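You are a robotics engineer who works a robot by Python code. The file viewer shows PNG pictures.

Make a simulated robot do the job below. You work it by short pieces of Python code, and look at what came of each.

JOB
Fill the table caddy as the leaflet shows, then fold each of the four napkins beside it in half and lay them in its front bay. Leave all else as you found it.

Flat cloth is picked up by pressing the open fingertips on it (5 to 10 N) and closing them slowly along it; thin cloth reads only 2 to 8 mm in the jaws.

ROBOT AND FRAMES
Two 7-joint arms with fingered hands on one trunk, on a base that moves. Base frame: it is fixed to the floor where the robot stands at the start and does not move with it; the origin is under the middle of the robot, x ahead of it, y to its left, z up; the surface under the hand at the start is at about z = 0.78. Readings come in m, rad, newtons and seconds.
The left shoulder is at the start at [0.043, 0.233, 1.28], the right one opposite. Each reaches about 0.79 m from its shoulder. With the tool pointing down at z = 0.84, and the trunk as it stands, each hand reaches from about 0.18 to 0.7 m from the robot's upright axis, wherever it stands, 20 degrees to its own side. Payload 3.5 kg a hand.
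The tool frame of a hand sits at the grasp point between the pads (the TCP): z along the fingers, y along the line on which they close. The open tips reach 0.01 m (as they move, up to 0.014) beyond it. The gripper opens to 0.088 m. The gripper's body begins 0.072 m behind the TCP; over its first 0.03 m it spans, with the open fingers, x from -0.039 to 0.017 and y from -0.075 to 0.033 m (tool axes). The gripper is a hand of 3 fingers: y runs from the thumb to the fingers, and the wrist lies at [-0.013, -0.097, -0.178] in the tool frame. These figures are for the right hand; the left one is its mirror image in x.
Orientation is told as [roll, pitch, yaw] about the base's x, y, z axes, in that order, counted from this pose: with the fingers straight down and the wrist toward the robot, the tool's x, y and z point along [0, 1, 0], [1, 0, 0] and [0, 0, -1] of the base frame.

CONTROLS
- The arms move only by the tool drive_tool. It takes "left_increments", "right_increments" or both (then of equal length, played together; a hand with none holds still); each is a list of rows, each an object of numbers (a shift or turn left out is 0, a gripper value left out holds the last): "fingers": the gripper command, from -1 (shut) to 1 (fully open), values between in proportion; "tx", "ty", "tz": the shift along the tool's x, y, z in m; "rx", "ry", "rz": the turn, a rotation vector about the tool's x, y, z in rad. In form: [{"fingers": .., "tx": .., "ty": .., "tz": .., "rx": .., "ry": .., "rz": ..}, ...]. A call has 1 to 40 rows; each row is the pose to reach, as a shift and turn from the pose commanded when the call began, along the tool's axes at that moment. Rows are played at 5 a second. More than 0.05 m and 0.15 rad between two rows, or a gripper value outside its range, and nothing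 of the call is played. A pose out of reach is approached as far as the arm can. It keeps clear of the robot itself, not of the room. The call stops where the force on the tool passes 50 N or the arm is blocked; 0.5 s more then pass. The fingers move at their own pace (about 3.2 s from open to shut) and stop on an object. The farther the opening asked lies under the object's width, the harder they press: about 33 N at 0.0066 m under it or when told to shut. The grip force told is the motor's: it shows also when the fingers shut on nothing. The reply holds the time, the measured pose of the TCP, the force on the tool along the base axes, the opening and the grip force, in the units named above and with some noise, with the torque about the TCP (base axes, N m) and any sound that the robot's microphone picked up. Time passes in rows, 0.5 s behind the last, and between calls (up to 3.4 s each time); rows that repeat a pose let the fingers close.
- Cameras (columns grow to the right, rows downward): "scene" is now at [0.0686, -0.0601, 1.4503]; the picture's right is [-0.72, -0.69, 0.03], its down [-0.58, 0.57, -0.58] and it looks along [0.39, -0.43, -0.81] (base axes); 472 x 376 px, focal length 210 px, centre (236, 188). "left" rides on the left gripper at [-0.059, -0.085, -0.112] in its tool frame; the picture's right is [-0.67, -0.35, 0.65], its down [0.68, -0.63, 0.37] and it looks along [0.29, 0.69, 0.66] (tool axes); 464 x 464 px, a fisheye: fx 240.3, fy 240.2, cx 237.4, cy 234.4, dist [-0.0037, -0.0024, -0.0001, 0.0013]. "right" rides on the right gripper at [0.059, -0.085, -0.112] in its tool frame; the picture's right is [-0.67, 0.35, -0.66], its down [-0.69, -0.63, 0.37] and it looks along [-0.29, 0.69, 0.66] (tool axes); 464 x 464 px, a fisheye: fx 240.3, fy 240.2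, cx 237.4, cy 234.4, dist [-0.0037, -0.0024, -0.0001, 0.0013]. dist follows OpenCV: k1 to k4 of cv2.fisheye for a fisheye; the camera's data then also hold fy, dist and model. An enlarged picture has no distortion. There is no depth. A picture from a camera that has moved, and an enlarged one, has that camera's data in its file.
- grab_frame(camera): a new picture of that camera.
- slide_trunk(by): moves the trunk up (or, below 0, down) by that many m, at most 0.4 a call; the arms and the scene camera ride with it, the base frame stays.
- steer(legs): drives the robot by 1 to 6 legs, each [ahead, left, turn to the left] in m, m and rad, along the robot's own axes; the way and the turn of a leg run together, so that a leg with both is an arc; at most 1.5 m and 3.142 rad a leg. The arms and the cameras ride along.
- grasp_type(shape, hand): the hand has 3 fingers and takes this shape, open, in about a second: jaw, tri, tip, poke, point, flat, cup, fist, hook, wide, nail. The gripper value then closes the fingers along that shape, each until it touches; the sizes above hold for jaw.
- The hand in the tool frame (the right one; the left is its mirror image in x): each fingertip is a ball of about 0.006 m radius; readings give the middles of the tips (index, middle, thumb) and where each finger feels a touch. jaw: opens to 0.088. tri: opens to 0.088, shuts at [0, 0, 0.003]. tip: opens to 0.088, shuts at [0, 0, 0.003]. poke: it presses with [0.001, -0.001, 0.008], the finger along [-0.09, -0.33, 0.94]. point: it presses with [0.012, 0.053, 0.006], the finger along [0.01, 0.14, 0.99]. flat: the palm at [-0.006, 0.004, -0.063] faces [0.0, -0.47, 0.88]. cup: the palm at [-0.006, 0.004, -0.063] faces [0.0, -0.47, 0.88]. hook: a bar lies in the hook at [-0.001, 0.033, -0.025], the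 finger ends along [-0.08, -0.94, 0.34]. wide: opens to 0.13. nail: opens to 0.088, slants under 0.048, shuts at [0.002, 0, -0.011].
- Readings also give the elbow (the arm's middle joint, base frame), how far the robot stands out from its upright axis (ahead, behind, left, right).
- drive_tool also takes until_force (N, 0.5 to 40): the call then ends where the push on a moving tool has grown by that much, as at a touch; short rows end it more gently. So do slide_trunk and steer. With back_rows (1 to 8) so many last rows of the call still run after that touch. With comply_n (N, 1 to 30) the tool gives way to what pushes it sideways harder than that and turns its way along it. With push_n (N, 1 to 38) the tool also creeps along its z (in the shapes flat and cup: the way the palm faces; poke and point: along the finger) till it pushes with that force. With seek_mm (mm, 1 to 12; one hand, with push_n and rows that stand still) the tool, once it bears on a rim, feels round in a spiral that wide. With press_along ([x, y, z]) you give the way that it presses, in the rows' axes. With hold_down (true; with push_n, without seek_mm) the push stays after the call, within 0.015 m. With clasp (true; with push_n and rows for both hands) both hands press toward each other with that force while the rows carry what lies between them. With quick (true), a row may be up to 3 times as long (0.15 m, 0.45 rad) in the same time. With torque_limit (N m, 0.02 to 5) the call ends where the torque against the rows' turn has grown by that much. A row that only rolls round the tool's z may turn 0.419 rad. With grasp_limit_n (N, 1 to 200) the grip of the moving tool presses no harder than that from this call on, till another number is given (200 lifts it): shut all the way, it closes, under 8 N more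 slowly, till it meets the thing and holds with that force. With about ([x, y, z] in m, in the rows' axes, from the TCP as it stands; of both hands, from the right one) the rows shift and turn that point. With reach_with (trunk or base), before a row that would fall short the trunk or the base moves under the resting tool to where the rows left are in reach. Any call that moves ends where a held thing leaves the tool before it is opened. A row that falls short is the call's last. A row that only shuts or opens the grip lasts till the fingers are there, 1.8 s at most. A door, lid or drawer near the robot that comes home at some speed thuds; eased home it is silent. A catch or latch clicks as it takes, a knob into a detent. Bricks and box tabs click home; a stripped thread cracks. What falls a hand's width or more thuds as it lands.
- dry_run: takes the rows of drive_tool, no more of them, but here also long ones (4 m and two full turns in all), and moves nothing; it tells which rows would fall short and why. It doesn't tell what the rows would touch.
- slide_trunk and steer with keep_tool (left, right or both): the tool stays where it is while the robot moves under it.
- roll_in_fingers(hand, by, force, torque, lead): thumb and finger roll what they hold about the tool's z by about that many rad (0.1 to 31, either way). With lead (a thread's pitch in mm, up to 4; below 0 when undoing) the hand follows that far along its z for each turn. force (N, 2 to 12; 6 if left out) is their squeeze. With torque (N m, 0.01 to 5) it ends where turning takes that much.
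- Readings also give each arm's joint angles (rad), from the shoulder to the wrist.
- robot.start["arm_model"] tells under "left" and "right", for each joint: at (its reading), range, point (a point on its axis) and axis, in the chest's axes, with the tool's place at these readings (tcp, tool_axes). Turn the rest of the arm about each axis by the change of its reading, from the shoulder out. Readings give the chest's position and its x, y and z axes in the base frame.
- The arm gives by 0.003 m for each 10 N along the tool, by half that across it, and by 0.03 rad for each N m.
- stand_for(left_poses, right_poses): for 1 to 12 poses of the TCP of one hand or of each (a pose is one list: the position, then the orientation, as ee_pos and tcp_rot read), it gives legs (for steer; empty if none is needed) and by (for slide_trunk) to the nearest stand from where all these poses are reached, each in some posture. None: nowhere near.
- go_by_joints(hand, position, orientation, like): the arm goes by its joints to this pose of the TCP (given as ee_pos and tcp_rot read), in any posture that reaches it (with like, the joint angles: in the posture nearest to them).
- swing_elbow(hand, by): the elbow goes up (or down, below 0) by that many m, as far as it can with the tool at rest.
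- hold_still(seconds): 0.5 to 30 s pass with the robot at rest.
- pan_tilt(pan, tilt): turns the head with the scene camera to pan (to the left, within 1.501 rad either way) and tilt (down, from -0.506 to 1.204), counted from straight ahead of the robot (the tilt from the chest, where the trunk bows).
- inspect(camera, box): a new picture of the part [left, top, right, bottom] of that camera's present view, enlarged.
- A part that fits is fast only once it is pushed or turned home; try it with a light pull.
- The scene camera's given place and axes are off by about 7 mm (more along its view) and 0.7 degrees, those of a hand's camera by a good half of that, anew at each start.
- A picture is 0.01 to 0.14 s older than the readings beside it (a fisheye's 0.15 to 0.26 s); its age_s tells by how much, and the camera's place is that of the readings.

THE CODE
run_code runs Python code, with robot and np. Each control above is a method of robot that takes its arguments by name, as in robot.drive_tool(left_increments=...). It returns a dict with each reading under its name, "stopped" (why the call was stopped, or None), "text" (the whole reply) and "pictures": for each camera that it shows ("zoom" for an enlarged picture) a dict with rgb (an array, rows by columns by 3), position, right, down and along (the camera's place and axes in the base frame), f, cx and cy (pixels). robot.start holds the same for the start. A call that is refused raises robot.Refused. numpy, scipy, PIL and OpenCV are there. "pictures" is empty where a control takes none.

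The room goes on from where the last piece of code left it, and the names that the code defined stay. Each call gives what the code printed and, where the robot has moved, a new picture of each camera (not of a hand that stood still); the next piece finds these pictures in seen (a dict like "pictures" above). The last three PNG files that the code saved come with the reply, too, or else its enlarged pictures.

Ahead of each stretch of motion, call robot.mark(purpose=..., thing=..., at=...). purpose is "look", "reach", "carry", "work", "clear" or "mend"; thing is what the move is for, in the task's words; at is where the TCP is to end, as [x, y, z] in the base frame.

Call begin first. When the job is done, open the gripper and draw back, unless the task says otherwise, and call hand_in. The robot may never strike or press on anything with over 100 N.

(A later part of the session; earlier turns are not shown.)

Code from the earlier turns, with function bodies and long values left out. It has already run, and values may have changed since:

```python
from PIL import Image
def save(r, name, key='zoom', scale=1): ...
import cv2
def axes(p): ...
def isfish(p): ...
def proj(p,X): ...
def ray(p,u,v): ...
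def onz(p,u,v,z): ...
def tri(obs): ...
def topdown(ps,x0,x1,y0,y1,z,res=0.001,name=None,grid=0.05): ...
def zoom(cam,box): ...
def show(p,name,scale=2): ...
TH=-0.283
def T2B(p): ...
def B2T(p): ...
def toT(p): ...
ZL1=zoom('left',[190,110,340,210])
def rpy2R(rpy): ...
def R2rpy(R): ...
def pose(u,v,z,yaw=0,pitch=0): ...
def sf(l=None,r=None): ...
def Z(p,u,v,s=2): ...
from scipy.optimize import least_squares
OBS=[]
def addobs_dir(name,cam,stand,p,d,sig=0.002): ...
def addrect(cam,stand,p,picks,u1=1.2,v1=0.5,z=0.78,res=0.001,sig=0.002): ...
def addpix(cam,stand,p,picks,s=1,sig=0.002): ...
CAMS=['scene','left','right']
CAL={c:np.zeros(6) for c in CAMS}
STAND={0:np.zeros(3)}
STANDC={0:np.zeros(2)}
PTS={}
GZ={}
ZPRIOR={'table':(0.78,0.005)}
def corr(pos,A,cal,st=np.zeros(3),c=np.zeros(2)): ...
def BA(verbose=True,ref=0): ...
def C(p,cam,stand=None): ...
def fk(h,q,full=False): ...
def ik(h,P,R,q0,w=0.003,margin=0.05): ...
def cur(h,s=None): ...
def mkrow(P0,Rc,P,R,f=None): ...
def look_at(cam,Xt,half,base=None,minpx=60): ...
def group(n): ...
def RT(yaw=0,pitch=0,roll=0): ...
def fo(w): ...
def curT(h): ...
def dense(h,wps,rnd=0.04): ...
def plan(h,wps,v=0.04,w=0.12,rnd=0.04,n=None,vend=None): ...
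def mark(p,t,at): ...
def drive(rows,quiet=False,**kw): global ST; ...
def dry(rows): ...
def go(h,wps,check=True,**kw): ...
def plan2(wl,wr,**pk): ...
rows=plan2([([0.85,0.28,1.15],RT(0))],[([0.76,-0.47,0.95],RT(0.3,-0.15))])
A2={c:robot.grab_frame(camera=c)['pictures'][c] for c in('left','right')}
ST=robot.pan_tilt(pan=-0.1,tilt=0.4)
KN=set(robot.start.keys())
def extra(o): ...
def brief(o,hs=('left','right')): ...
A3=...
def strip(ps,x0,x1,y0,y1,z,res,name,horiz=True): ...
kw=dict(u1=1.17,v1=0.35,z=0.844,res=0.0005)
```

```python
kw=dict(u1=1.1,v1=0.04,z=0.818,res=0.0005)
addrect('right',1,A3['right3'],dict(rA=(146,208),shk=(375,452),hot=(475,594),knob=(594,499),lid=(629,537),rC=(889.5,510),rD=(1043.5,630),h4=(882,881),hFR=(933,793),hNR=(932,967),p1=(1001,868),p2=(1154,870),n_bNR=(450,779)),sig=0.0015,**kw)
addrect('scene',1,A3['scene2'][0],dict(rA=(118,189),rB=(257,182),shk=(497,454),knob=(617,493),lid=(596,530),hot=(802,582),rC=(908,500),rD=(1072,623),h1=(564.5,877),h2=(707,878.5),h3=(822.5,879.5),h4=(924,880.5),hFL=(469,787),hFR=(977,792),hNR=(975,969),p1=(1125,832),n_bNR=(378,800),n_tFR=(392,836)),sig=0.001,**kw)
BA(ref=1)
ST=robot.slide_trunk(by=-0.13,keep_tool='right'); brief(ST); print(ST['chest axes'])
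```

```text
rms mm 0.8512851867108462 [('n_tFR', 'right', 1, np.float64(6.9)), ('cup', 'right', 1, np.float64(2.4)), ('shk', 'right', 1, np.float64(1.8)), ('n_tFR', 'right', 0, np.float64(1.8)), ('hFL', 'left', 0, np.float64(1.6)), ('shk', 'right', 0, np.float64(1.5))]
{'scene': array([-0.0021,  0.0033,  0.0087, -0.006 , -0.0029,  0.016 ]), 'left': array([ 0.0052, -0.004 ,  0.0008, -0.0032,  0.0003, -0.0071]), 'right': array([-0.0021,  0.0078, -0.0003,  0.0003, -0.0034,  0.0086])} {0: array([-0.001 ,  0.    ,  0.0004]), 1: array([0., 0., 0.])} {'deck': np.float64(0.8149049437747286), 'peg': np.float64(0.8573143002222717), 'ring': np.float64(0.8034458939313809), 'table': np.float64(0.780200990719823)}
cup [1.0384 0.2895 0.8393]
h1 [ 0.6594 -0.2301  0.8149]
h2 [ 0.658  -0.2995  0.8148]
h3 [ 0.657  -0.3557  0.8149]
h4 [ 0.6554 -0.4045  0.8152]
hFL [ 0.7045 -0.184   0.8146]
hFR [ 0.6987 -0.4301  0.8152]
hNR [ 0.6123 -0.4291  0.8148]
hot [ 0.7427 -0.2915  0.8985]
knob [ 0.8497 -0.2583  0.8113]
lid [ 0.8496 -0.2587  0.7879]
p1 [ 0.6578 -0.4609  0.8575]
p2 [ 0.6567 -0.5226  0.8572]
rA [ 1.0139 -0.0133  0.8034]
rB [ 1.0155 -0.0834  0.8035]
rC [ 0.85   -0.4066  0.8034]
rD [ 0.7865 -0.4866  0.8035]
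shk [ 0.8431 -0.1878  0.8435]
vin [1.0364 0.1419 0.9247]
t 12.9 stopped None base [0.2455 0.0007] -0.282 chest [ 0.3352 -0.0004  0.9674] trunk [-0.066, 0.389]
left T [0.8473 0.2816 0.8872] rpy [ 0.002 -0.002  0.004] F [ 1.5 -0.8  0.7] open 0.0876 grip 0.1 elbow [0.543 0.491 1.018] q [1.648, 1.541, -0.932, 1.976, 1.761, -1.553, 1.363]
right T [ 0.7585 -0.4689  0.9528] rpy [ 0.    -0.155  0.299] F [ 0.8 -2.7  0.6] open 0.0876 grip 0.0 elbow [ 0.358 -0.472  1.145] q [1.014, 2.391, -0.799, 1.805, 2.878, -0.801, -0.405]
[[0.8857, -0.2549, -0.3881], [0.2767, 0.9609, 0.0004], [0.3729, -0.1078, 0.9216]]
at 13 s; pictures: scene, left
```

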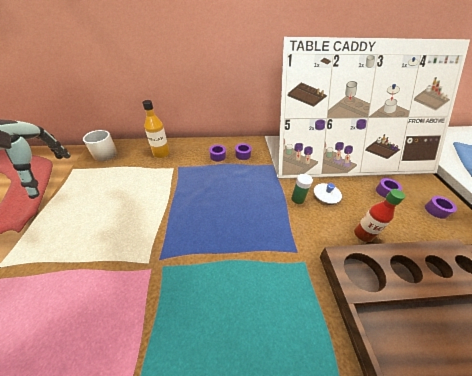

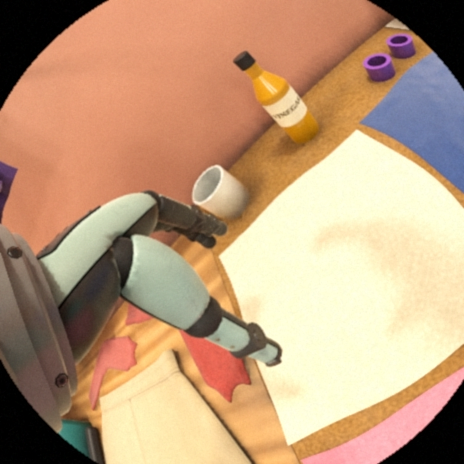

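```python
OBS[:]=[o for o in OBS if not(o[0]=='n_tFR' and o[1]=='right' and o[6]==0.002)]
def tipsB(h,s=None):
    s=s or ST; P,R=cur(h,s); return P+np.array(s[h+'_fingertips'])@R.T
def draw(p,cam,items,s=2,cal=True):
    im=np.array(Image.fromarray(np.asarray(p['rgb']).astype(np.uint8)).resize((p['rgb'].shape[1]*s,p['rgb'].shape[0]*s),Image.LANCZOS))
    q=C(p,cam) if cal else p
    for pts,col in items:
        uv=(proj(q,np.atleast_2d(pts))+0.5)*s-0.5
        for a in uv:
            if np.all(np.abs(a)<1e4): cv2.circle(im,(int(round(a[0])),int(round(a[1]))),1,col,-1)
    return im
def circ(c,r,n=60,axis=(0,0,1)):
    a=np.array(axis,float);a/=np.linalg.norm(a); e1=np.cross(a,[1,0.1,0.03]);e1/=np.linalg.norm(e1);e2=np.cross(a,e1)
    t=np.linspace(0,2*np.pi,n,endpoint=False)[:,None]; return np.asarray(c)+r*(np.cos(t)*e1+np.sin(t)*e2)
def ball(p,c,r): return circ(c,r,40,np.asarray(c)-np.array(p['position']))
FT={}
ims=[]
for h,boxes in (('left',([180,205,240,265],[235,320,295,380])),('right',([230,190,290,250],[175,305,235,365]))):
    for i,b in enumerate(boxes):
        p=zoom(h,b); FT[h,i]=(p,tipsB(h))
        im=draw(p,h,[(ball(C(p,h),t,0.006),(0,255,0)) for t in tipsB(h)]+[(tipsB(h),(255,0,0))],s=1); ims.append(im)
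Image.fromarray(np.concatenate([np.concatenate(ims[:2],1),np.concatenate(ims[2:],1)],0)).save('a.png')
A4={'left':look_at('left',(1.038,0.29,0.82),0.05,seen['left']),'left2':look_at('left',(1.038,0.14,0.87),0.08),'scene':look_at('scene',(1.036,0.22,0.85),0.13)}
show(A4['scene'],'b.png'); strip([A4['left'],A4['scene']],0.99,1.09,0.24,0.34,0.84,0.0002,'c.png')
```

```text
at 13 s; pictures: a.png, b.png, c.png
```

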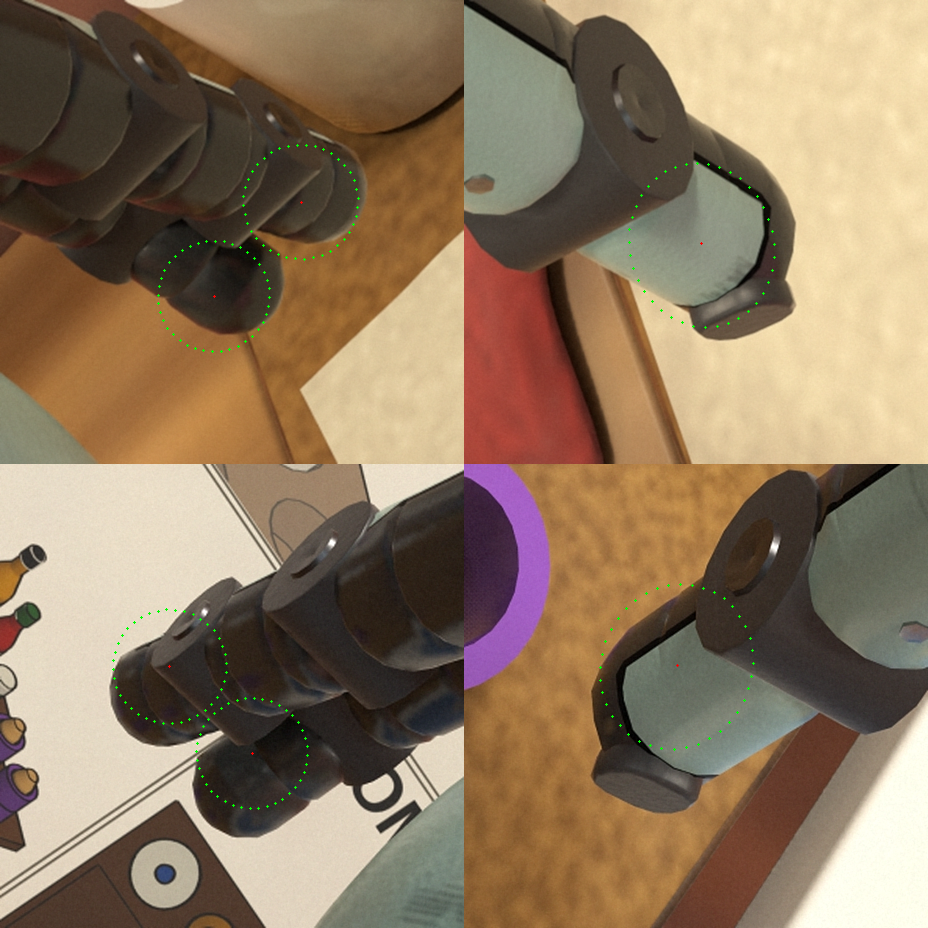

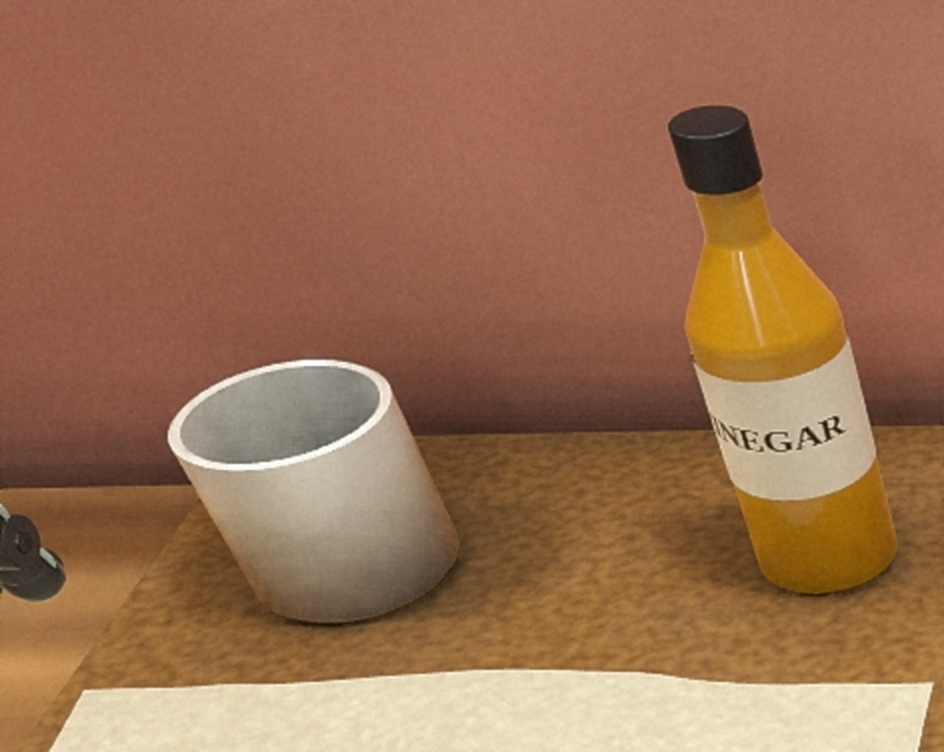

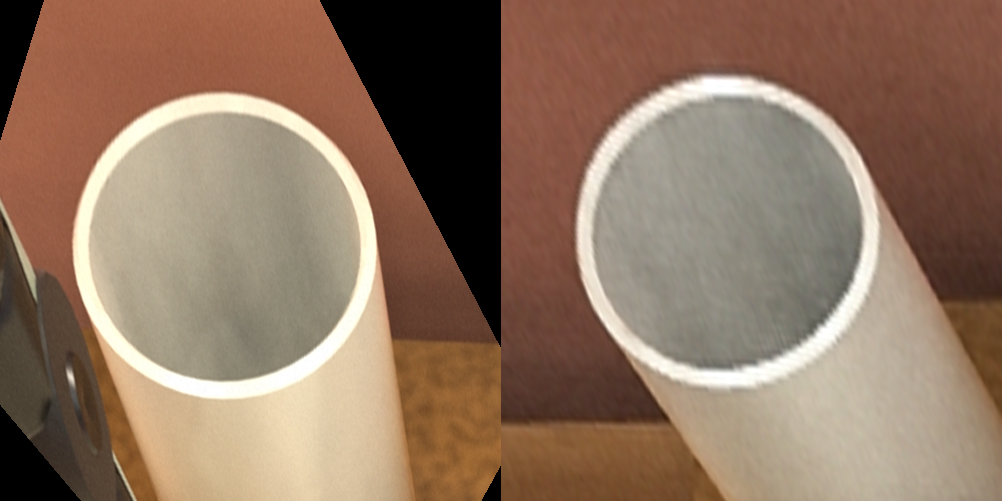

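```python
import inspect as _i
PRI={}
def BA(verbose=True,ref=1,only=None):
    names=sorted({o[0] for o in OBS}); ni={n:i for i,n in enumerate(names)}
    gs=sorted({group(n) for n in names}-{None}); sts=[s for s in STAND if s!=ref]
    P0=[]
    for n in names:
        if n in PTS: P0.append(PTS[n]); continue
        if n in PRI: P0.append(PRI[n][0]); continue
        o=[o for o in OBS if o[0]==n][0]; d=o[5]@o[4]; P0.append(o[3]+d*(0.80-o[3][2])/d[2])
    keys={}
    for i,o in enumerate(OBS): keys.setdefault((o[1],o[2],tuple(np.round(o[3],3))),[]).append(i)
    G=[(OBS[ii[0]],np.array([ni[OBS[i][0]] for i in ii]),np.array([OBS[i][5] for i in ii]),np.array([OBS[i][6] for i in ii]),ii) for ii in keys.values()]
    x0=np.concatenate([CAL[c] for c in CAMS]+[STAND[s] for s in sts]+[[GZ.get(g,0.8) for g in gs]]+[np.zeros(6*len(G))]+P0)
    pn=[n for n in names if n in PRI]
    def unpack(x):
        cal={c:x[6*i:6*i+6] for i,c in enumerate(CAMS)}; k=18
        st={ref:np.zeros(3)}
        for s in sts: st[s]=x[k:k+3]; k+=3
        gz=dict(zip(gs,x[k:k+len(gs)])); k+=len(gs)
        ve=x[k:k+6*len(G)].reshape(-1,6); k+=6*len(G)
        return cal,st,gz,ve,x[k:].reshape(-1,3)
    def f(x,rep=False):
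        cal,st,gz,ve,P=unpack(x); r=[]; E=np.zeros(len(OBS))
        for (o,idx,D,sg,ii),v in zip(G,ve):
            pos,A=corr(o[3],o[4],cal[o[1]]+v,st[o[2]],STANDC[o[2]]); c=(P[idx]-pos)@A.T; L=np.linalg.norm(c,axis=1,keepdims=True)
            e=(c/L-D); r.append((e/sg[:,None]).ravel()); E[ii]=np.linalg.norm(e*L,axis=1)
        if rep: return E
        r.append((ve/np.array([0.0005]*3+[0.0012]*3)).ravel())
        for c in CAMS:
            k=1 if c=='scene' else 0.6
            r.append(cal[c][:3]/(k*np.array([0.004,0.004,0.006]))); r.append(cal[c][3:]/(k*0.008))
        for s in sts: r.append(st[s]/np.array([0.002,0.002,0.002]))
        r.append(np.array([(P[ni[n],2]-gz[group(n)])/0.0003 if group(n) else (P[ni[n],2]-0.82)/0.3 for n in names]))
        for n in pn: r.append((P[ni[n]]-PRI[n][0])/PRI[n][1])
        r.append(np.array([(gz[g]-ZPRIOR.get(g,(0.8,1))[0])/ZPRIOR.get(g,(0.8,1))[1] for g in gs]))
        return np.concatenate(r)
    s=least_squares(f,x0,loss='soft_l1',f_scale=2.5,x_scale=0.001,max_nfev=30)
    cal,st,gz,ve,P=unpack(s.x); CAL.update(cal); STAND.update(st); GZ.update(gz); PTS.update(dict(zip(names,P)))
    E=f(s.x,True)
    if verbose:
        print('rms mm',np.sqrt((E**2).mean())*1e3,[(OBS[i][0],OBS[i][1],OBS[i][2],round(float(E[i])*1e3,1)) for i in np.argsort(-E)[:6]])
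        print(CAL,STAND,GZ)
        for n in (only or names):
            if not n.startswith('n_') and not n.startswith('_'): print(n,B2T(PTS[n]))
for h,i,k,px,sg in (('left',0,0,(315,190),0.0007),('left',0,1,(232,283),0.0007),('left',1,2,(718-464,252),0.001),('right',0,0,(160,694-464),0.0007),('right',0,1,(245,785-464),0.0007),('right',1,2,(672-464,722-464),0.001)):
    p,t=FT[h,i]; n='_tip%s%d'%(h,k); PRI[n]=(t[k],sg); addpix(h,1,p,{n:px},1,0.002)
addrect('left',1,A4['left'],dict(cup=(226,245.5)),u1=1.09,v1=0.34,z=0.84,res=0.0002,sig=0.001)
addrect('scene',1,A4['scene'],dict(cup=(728.5-501,231)),u1=1.09,v1=0.34,z=0.84,res=0.0002,sig=0.001)
addpix('scene',1,A4['scene'],dict(vin=(708,122),n_cFL=(84,691),n_cFR=(933,683)),2,0.001)
BA()
show(A4['left2'],'a.png')
```

```text
rms mm 0.5502409594646113 [('cup', 'right', 1, 2.4), ('n_tFR', 'right', 1, 1.9), ('n_cFL', 'right', 1, 1.6), ('hFL', 'left', 0, 1.6), ('shk', 'right', 0, 1.6), ('vin', 'left', 0, 1.4)]
{'scene': array([-0.003 ,  0.0039,  0.0096, -0.0042, -0.005 ,  0.0136]), 'left': array([ 0.0035, -0.0034,  0.0017, -0.0048, -0.0006, -0.0097]), 'right': array([-0.0014,  0.0043, -0.0004,  0.0006, -0.0042,  0.0056])} {0: array([-0.0004, -0.0008, -0.    ]), 1: array([0., 0., 0.])} {'deck': np.float64(0.8162975090212581), 'peg': np.float64(0.85851876112006), 'ring': np.float64(0.8047127385560213), 'table': np.float64(0.7816386270505342)}
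cup [1.0393 0.2918 0.8391]
h1 [ 0.6606 -0.2283  0.8163]
h2 [ 0.6594 -0.2976  0.8163]
h3 [ 0.6585 -0.3536  0.8163]
h4 [ 0.6572 -0.4023  0.8164]
hFL [ 0.7055 -0.1822  0.8162]
hFR [ 0.7008 -0.4279  0.8164]
hNR [ 0.6141 -0.427   0.8162]
hot [ 0.7438 -0.2892  0.9002]
knob [ 0.8506 -0.2559  0.8133]
lid [ 0.8505 -0.2563  0.7899]
p1 [ 0.6599 -0.4589  0.8585]
p2 [ 0.659  -0.5207  0.8585]
rA [ 1.0139 -0.0111  0.8047]
rB [ 1.0158 -0.0811  0.8047]
rC [ 0.8519 -0.4041  0.8047]
rD [ 0.789  -0.4844  0.8047]
shk [ 0.8437 -0.1856  0.8452]
vin [1.0378 0.1444 0.9248]
at 13 s; pictures: a.png
```

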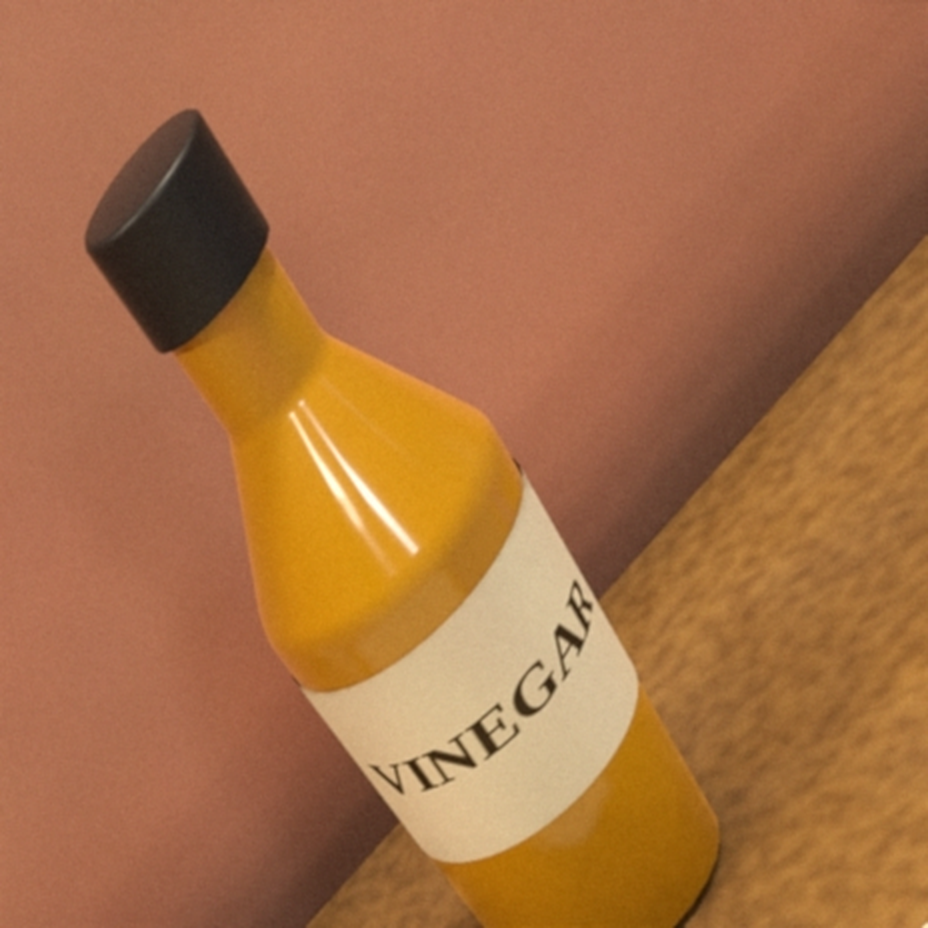

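```python
def ring_at(n,z,r): 
    c=PTS[n].copy(); c[2]=z; return circ(c,r,90)
G_=(0,255,0);R_=(255,0,0);B_=(0,200,255)
Image.fromarray(draw(A4['scene'],'scene',[(ring_at('cup',0.839,0.0295),G_),(ring_at('cup',0.781,0.0295),R_),(ring_at('vin',0.9248,0.0115),G_),(ring_at('vin',0.907,0.0115),G_),(ring_at('vin',0.781,0.0215),R_),(ring_at('vin',0.865,0.0215),B_)])).save('a.png')
A4['holes']=look_at('scene',(0.66,-0.3,0.816),0.11)
im=topdown(toT(C(A4['holes'],'scene')),0.6,0.72,-0.44,-0.17,0.8163,0.0002)
for n,r in (('h1',0.031),('h2',0.023),('h3',0.019),('h4',0.016)):
    c=B2T(PTS[n]); 
    for t in np.linspace(0,2*np.pi,48): cv2.circle(im,(int((-0.17-c[1]+r*np.cos(t))/0.0002),int((0.72-c[0]+r*np.sin(t))/0.0002)),1,G_,-1)
Image.fromarray(im).save('b.png')
A4['parts']=look_at('scene',(0.8,-0.25,0.83),0.1)
Image.fromarray(draw(A4['parts'],'scene',[(ring_at('hot',0.900,0.011),G_),(ring_at('hot',0.883,0.011),G_),(ring_at('hot',0.781,0.0175),R_),(ring_at('hot',0.85,0.0175),B_),(ring_at('shk',0.845,0.015),G_),(ring_at('shk',0.781,0.0145),R_),(ring_at('shk',0.831,0.015),B_),(ring_at('lid',0.79,0.0295),G_),(ring_at('knob',0.812,0.008),R_)])).save('c.png')
```

```text
at 13 s; pictures: a.png, b.png, c.png
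```

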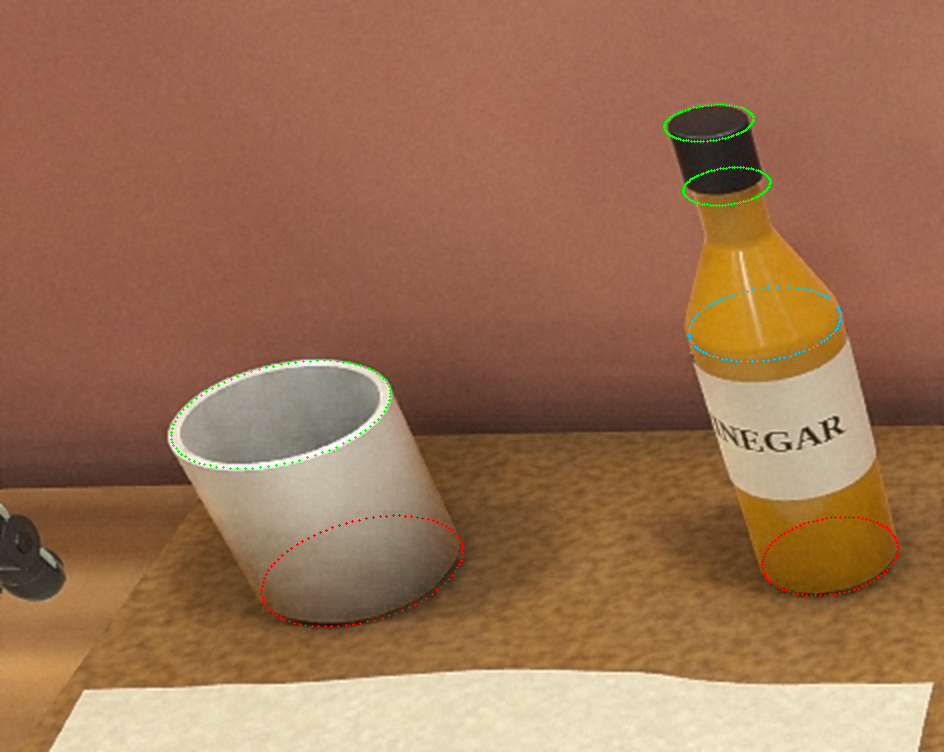

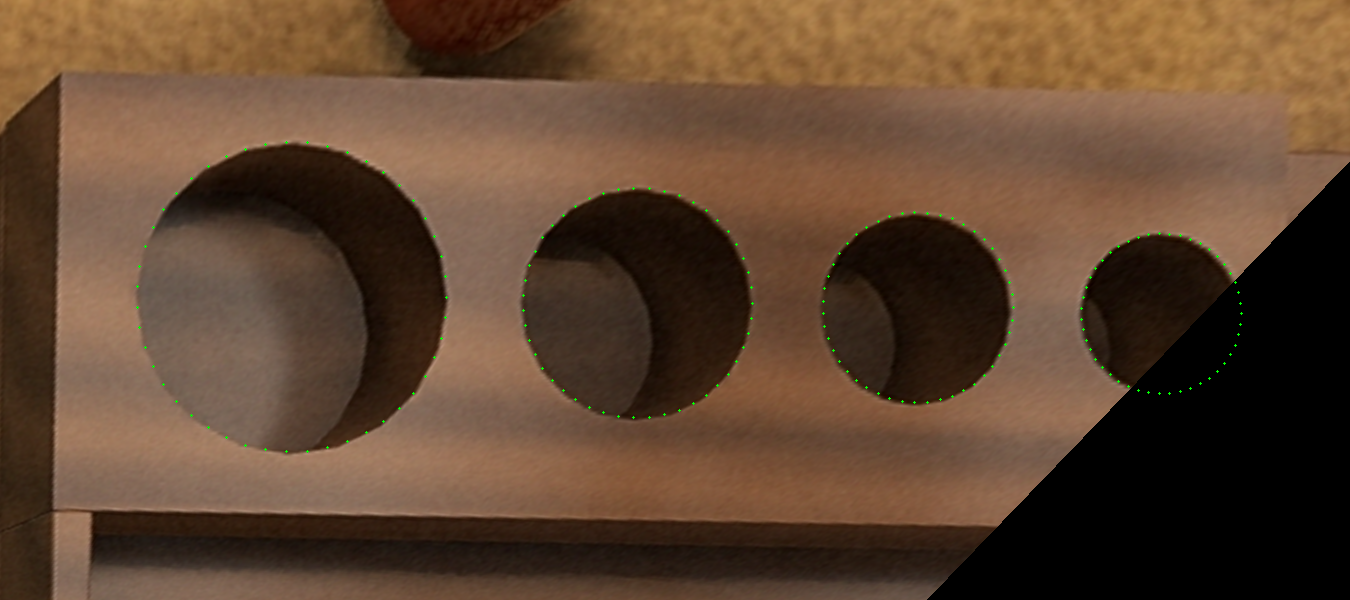

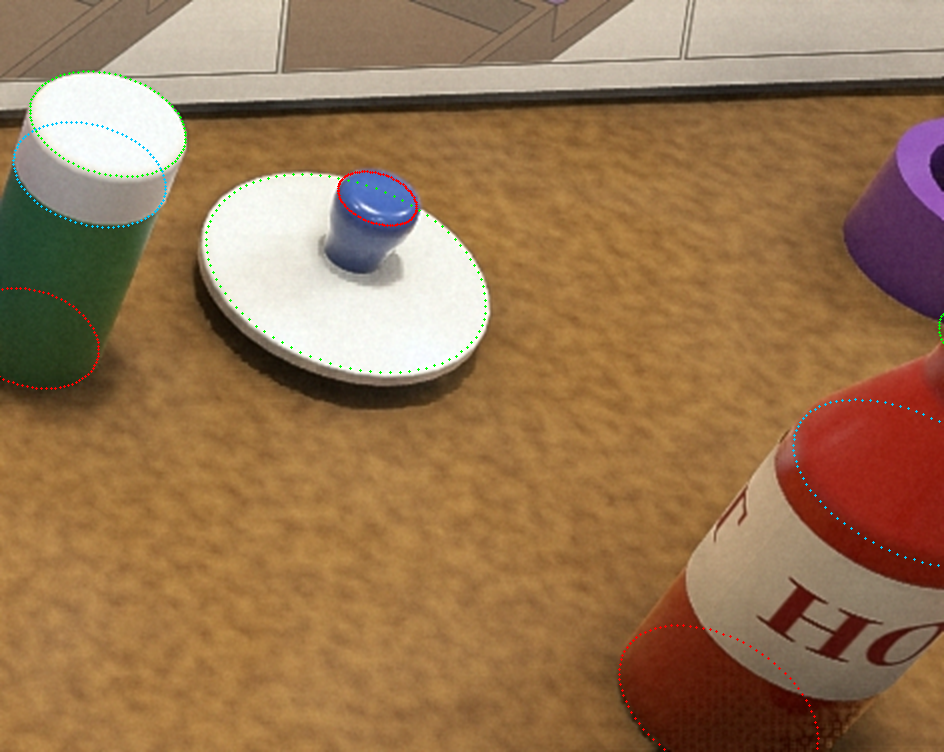

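```python
def PT(n): return B2T(PTS[n])
def tcp_for(cT,R,off):  # table-frame TCP so that tool point off sits at cT
    return np.asarray(cT)-B2T(R@np.asarray(off,float))
R=RT(0); g=tcp_for([*PT('cup')[:2],0.826],R,[0.0015,0,0]); print(g)
mark('reach','white pot (leaflet step 2)',g)
go('left',[(g+[0,0,0.052],R,fo(0.079),0.025),(g,)],v=0.035)
z=look_at('left',(1.039,0.292,0.82),0.06,robot.grab_frame(camera='left')['pictures']['left'])
Image.fromarray(draw(z,'left',[(ring_at('cup',0.839,0.03),G_),(ring_at('cup',0.781,0.03),R_)])).save('a.png')
```

```text
[1.0393 0.2903 0.826 ]
DRY {'left': 9} every row is in reach
t 15.2 stopped None base [0.2455 0.0007] -0.282 chest [ 0.3363 -0.0007  0.9673] trunk [-0.066, 0.389]
left T [1.0399 0.2889 0.8246] rpy [ 0.     0.    -0.007] F [-0.3 -0.1  2. ] open 0.0792 grip 0.0 elbow [0.663 0.372 0.961] q [1.716, 0.939, -0.935, 0.937, 1.539, -1.344, 0.749]
  ! left joints allow a turn about the tool's z of: [0.524, -1.047]
at 15 s; pictures: scene, left, a.png
```

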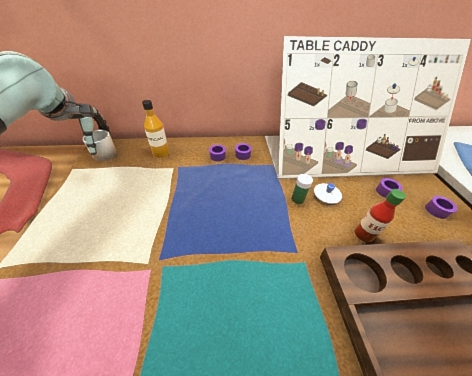

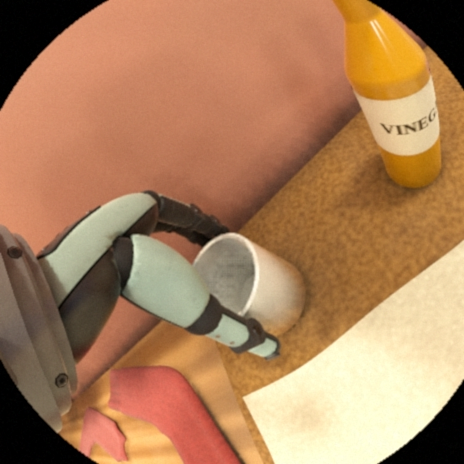

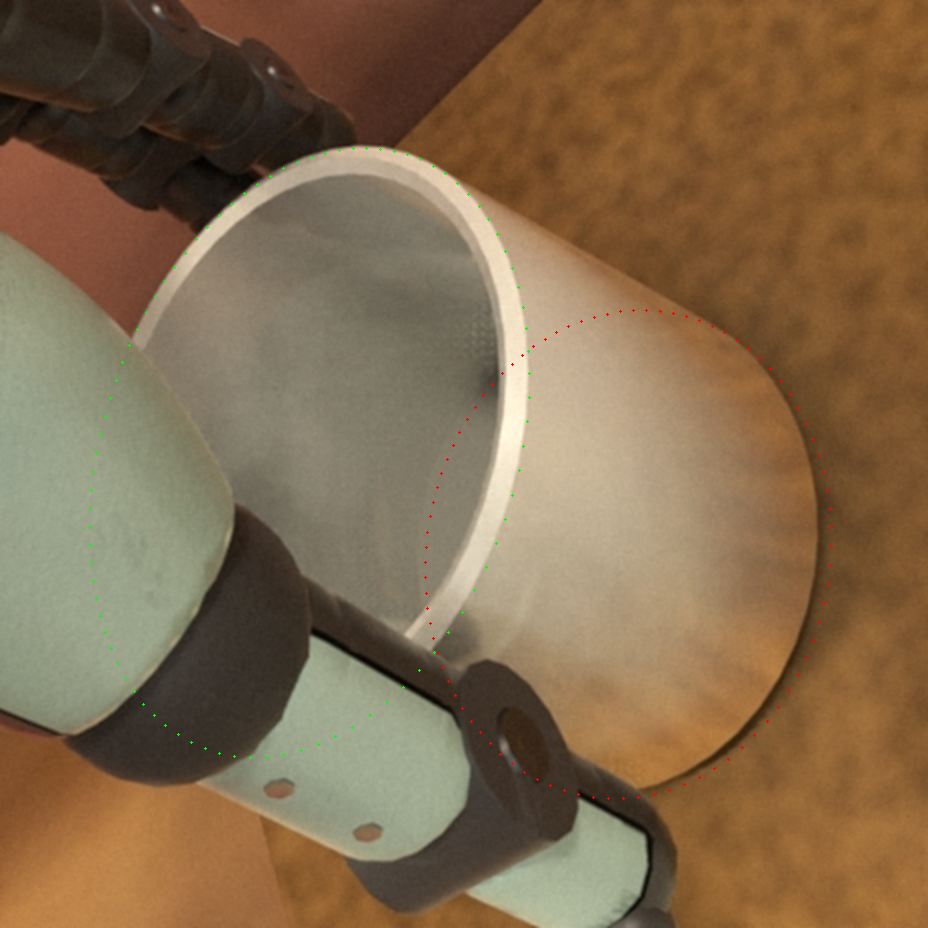

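```python
drive({'left':[{'fingers':fo(0.048)}]},grasp_limit_n=18)
print(ST['left_fingertips'])
z=look_at('left',(1.039,0.292,0.82),0.06,robot.grab_frame(camera='left')['pictures']['left'])
Image.fromarray(draw(z,'left',[(ring_at('cup',0.839,0.03),G_),(ring_at('cup',0.781,0.03),R_)])).save('a.png')
```

```text
t 16.6 stopped None base [0.2455 0.0007] -0.282 chest [ 0.3363 -0.0007  0.9673] trunk [-0.066, 0.389]
left T [1.0398 0.2891 0.8246] rpy [-0.002  0.    -0.007] F [-0.6 -0.1  2.1] open 0.0525 grip 18.1 elbow [0.663 0.373 0.961] q [1.716, 0.939, -0.935, 0.937, 1.539, -1.344, 0.749]
  ! left_mean force: [-0.47, 0.02, 2.05]
  ! left_touch: [[-0.0049, 0.0278, 0.0038], [0.009, 0.029, 0.0029], [0.0002, -0.0292, 0.0026]]
  ! right_mean force: [-0.49, -2.35, 0.56]
  ! left joints allow a turn about the tool's z of: [0.524, -1.047]
[[-0.005, 0.0317, 0.0042], [0.0089, 0.0321, 0.0033], [-0.0006, -0.0328, 0.0034]]
at 17 s; pictures: scene, left, a.png
```

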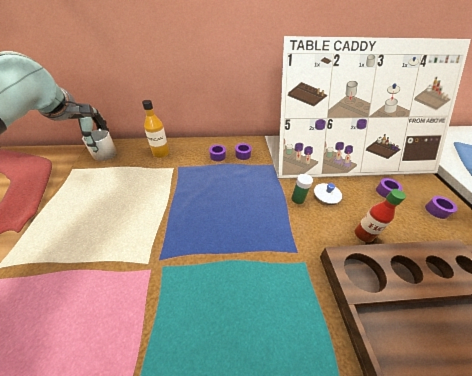

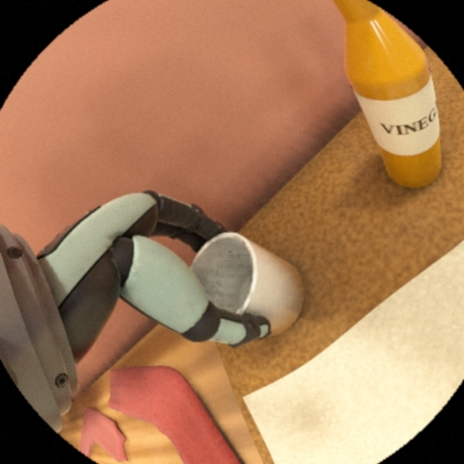

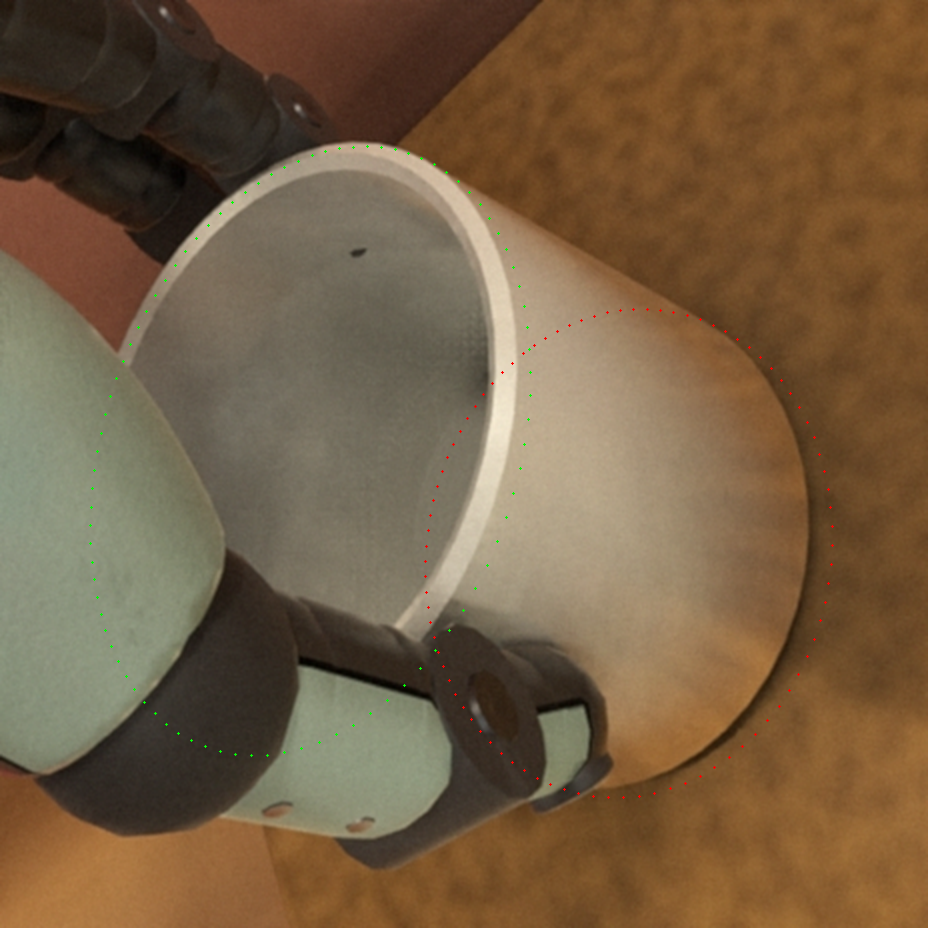

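```python
R=RT(-1.3); g=tcp_for([*PT('h1')[:2],0.872],R,[0.003,0.001,0])
mark('carry','white pot (leaflet step 2)',g-[0,0,0.034])
P,_=curT('left')
go('left',[(P+[-0.005,0,0.04],RT(0),None,0.02),([0.90,0.22,0.89],RT(-0.25),None,0.1),(g+[0.005,0.05,0.02],RT(-1.25),None,0.04),(g,R)],v=0.042)
def fresh(c): return robot.grab_frame(camera=c)['pictures'][c]
zl=look_at('left',(*PT('h1')[:2],0.845),0.06,fresh('left')); zs=look_at('scene',(*PT('h1')[:2],0.845),0.06,fresh('scene'))
Image.fromarray(draw(zl,'left',[(ring_at('h1',0.8163,0.031),B_),(ring_at('h1',0.8865,0.03),G_),(ring_at('h1',0.8285,0.03),R_)])).save('a.png')
Image.fromarray(draw(zs,'scene',[(ring_at('h1',0.8163,0.031),B_),(ring_at('h1',0.8865,0.03),G_),(ring_at('h1',0.8285,0.03),R_)])).save('b.png')
```

```text
DRY {'left': 20} every row is in reach
t 21.0 stopped None base [0.2455 0.0007] -0.282 chest [ 0.3358 -0.0023  0.967 ] trunk [-0.066, 0.389]
left T [ 0.6581 -0.2297  0.8717] rpy [ 0.004  0.002 -1.295] F [0.4 1.3 1.6] open 0.0505 grip 11.4 elbow [0.685 0.145 0.987] q [2.033, 0.229, -1.061, 1.63, 1.702, -1.477, 0.984]
  ! left_touch: [[-0.004, 0.0272, 0.0028], [0.0077, 0.028, 0.0025], [0.0001, -0.0297, 0.0019]]
  ! left joints allow a turn about the tool's z of: [1.047, -0.698]
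at 21 s; pictures: scene, left, a.png, b.png
```

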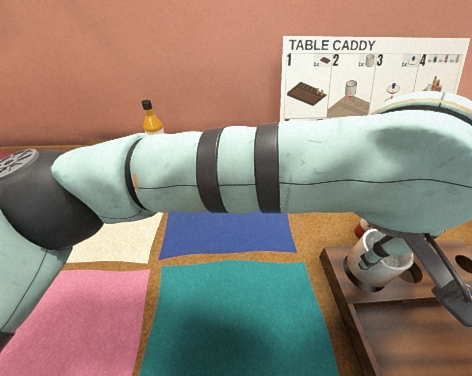

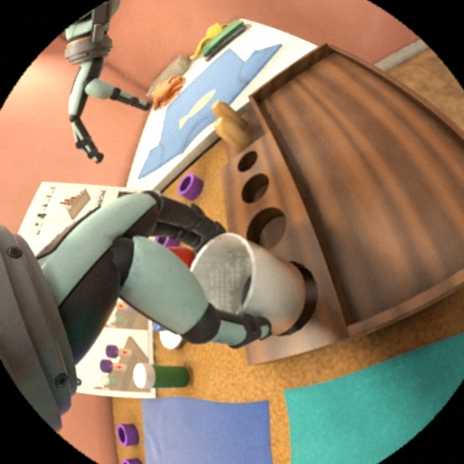

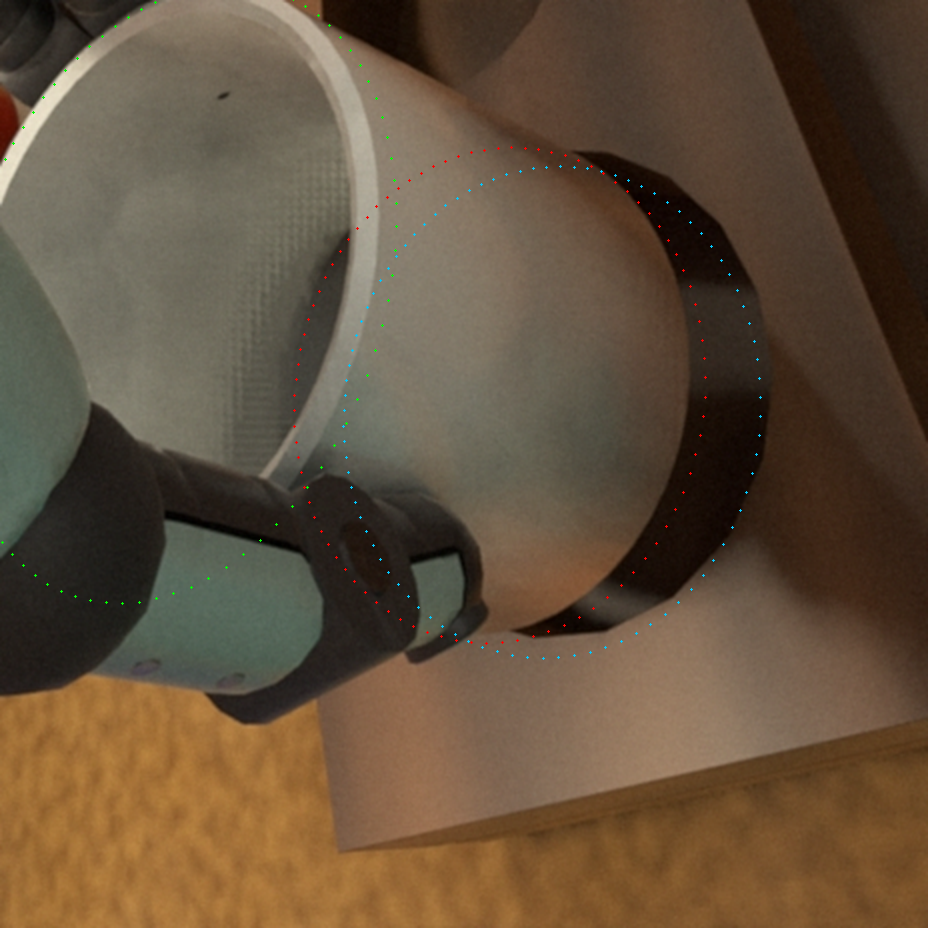

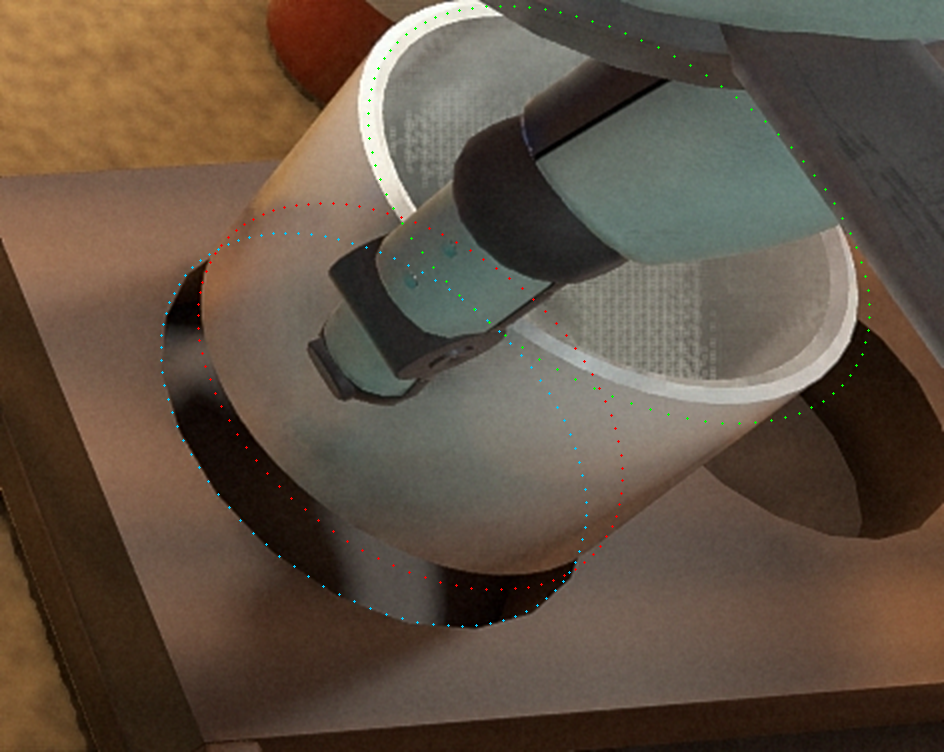

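```python
A5=[seen['left'],look_at('left',(0.66,-0.36,0.82),0.075),look_at('left',(0.66,-0.22,0.82),0.06),look_at('left',(0.72,-0.49,0.83),0.09),look_at('left',(0.72,-0.14,0.78),0.04),look_at('left',(0.85,-0.18,0.83),0.05),look_at('left',(1.01,-0.04,0.8),0.07)]
topdown([toT(t) for t in A5],0.6,1.1,-0.62,0.04,0.818,0.0005,'a.png',grid=0.1)
topdown([toT(t) for t in A5[:3]],0.6,0.72,-0.44,-0.17,0.8163,0.0002,'b.png',grid=None)
```

```text
at 21 s; pictures: a.png, b.png
```

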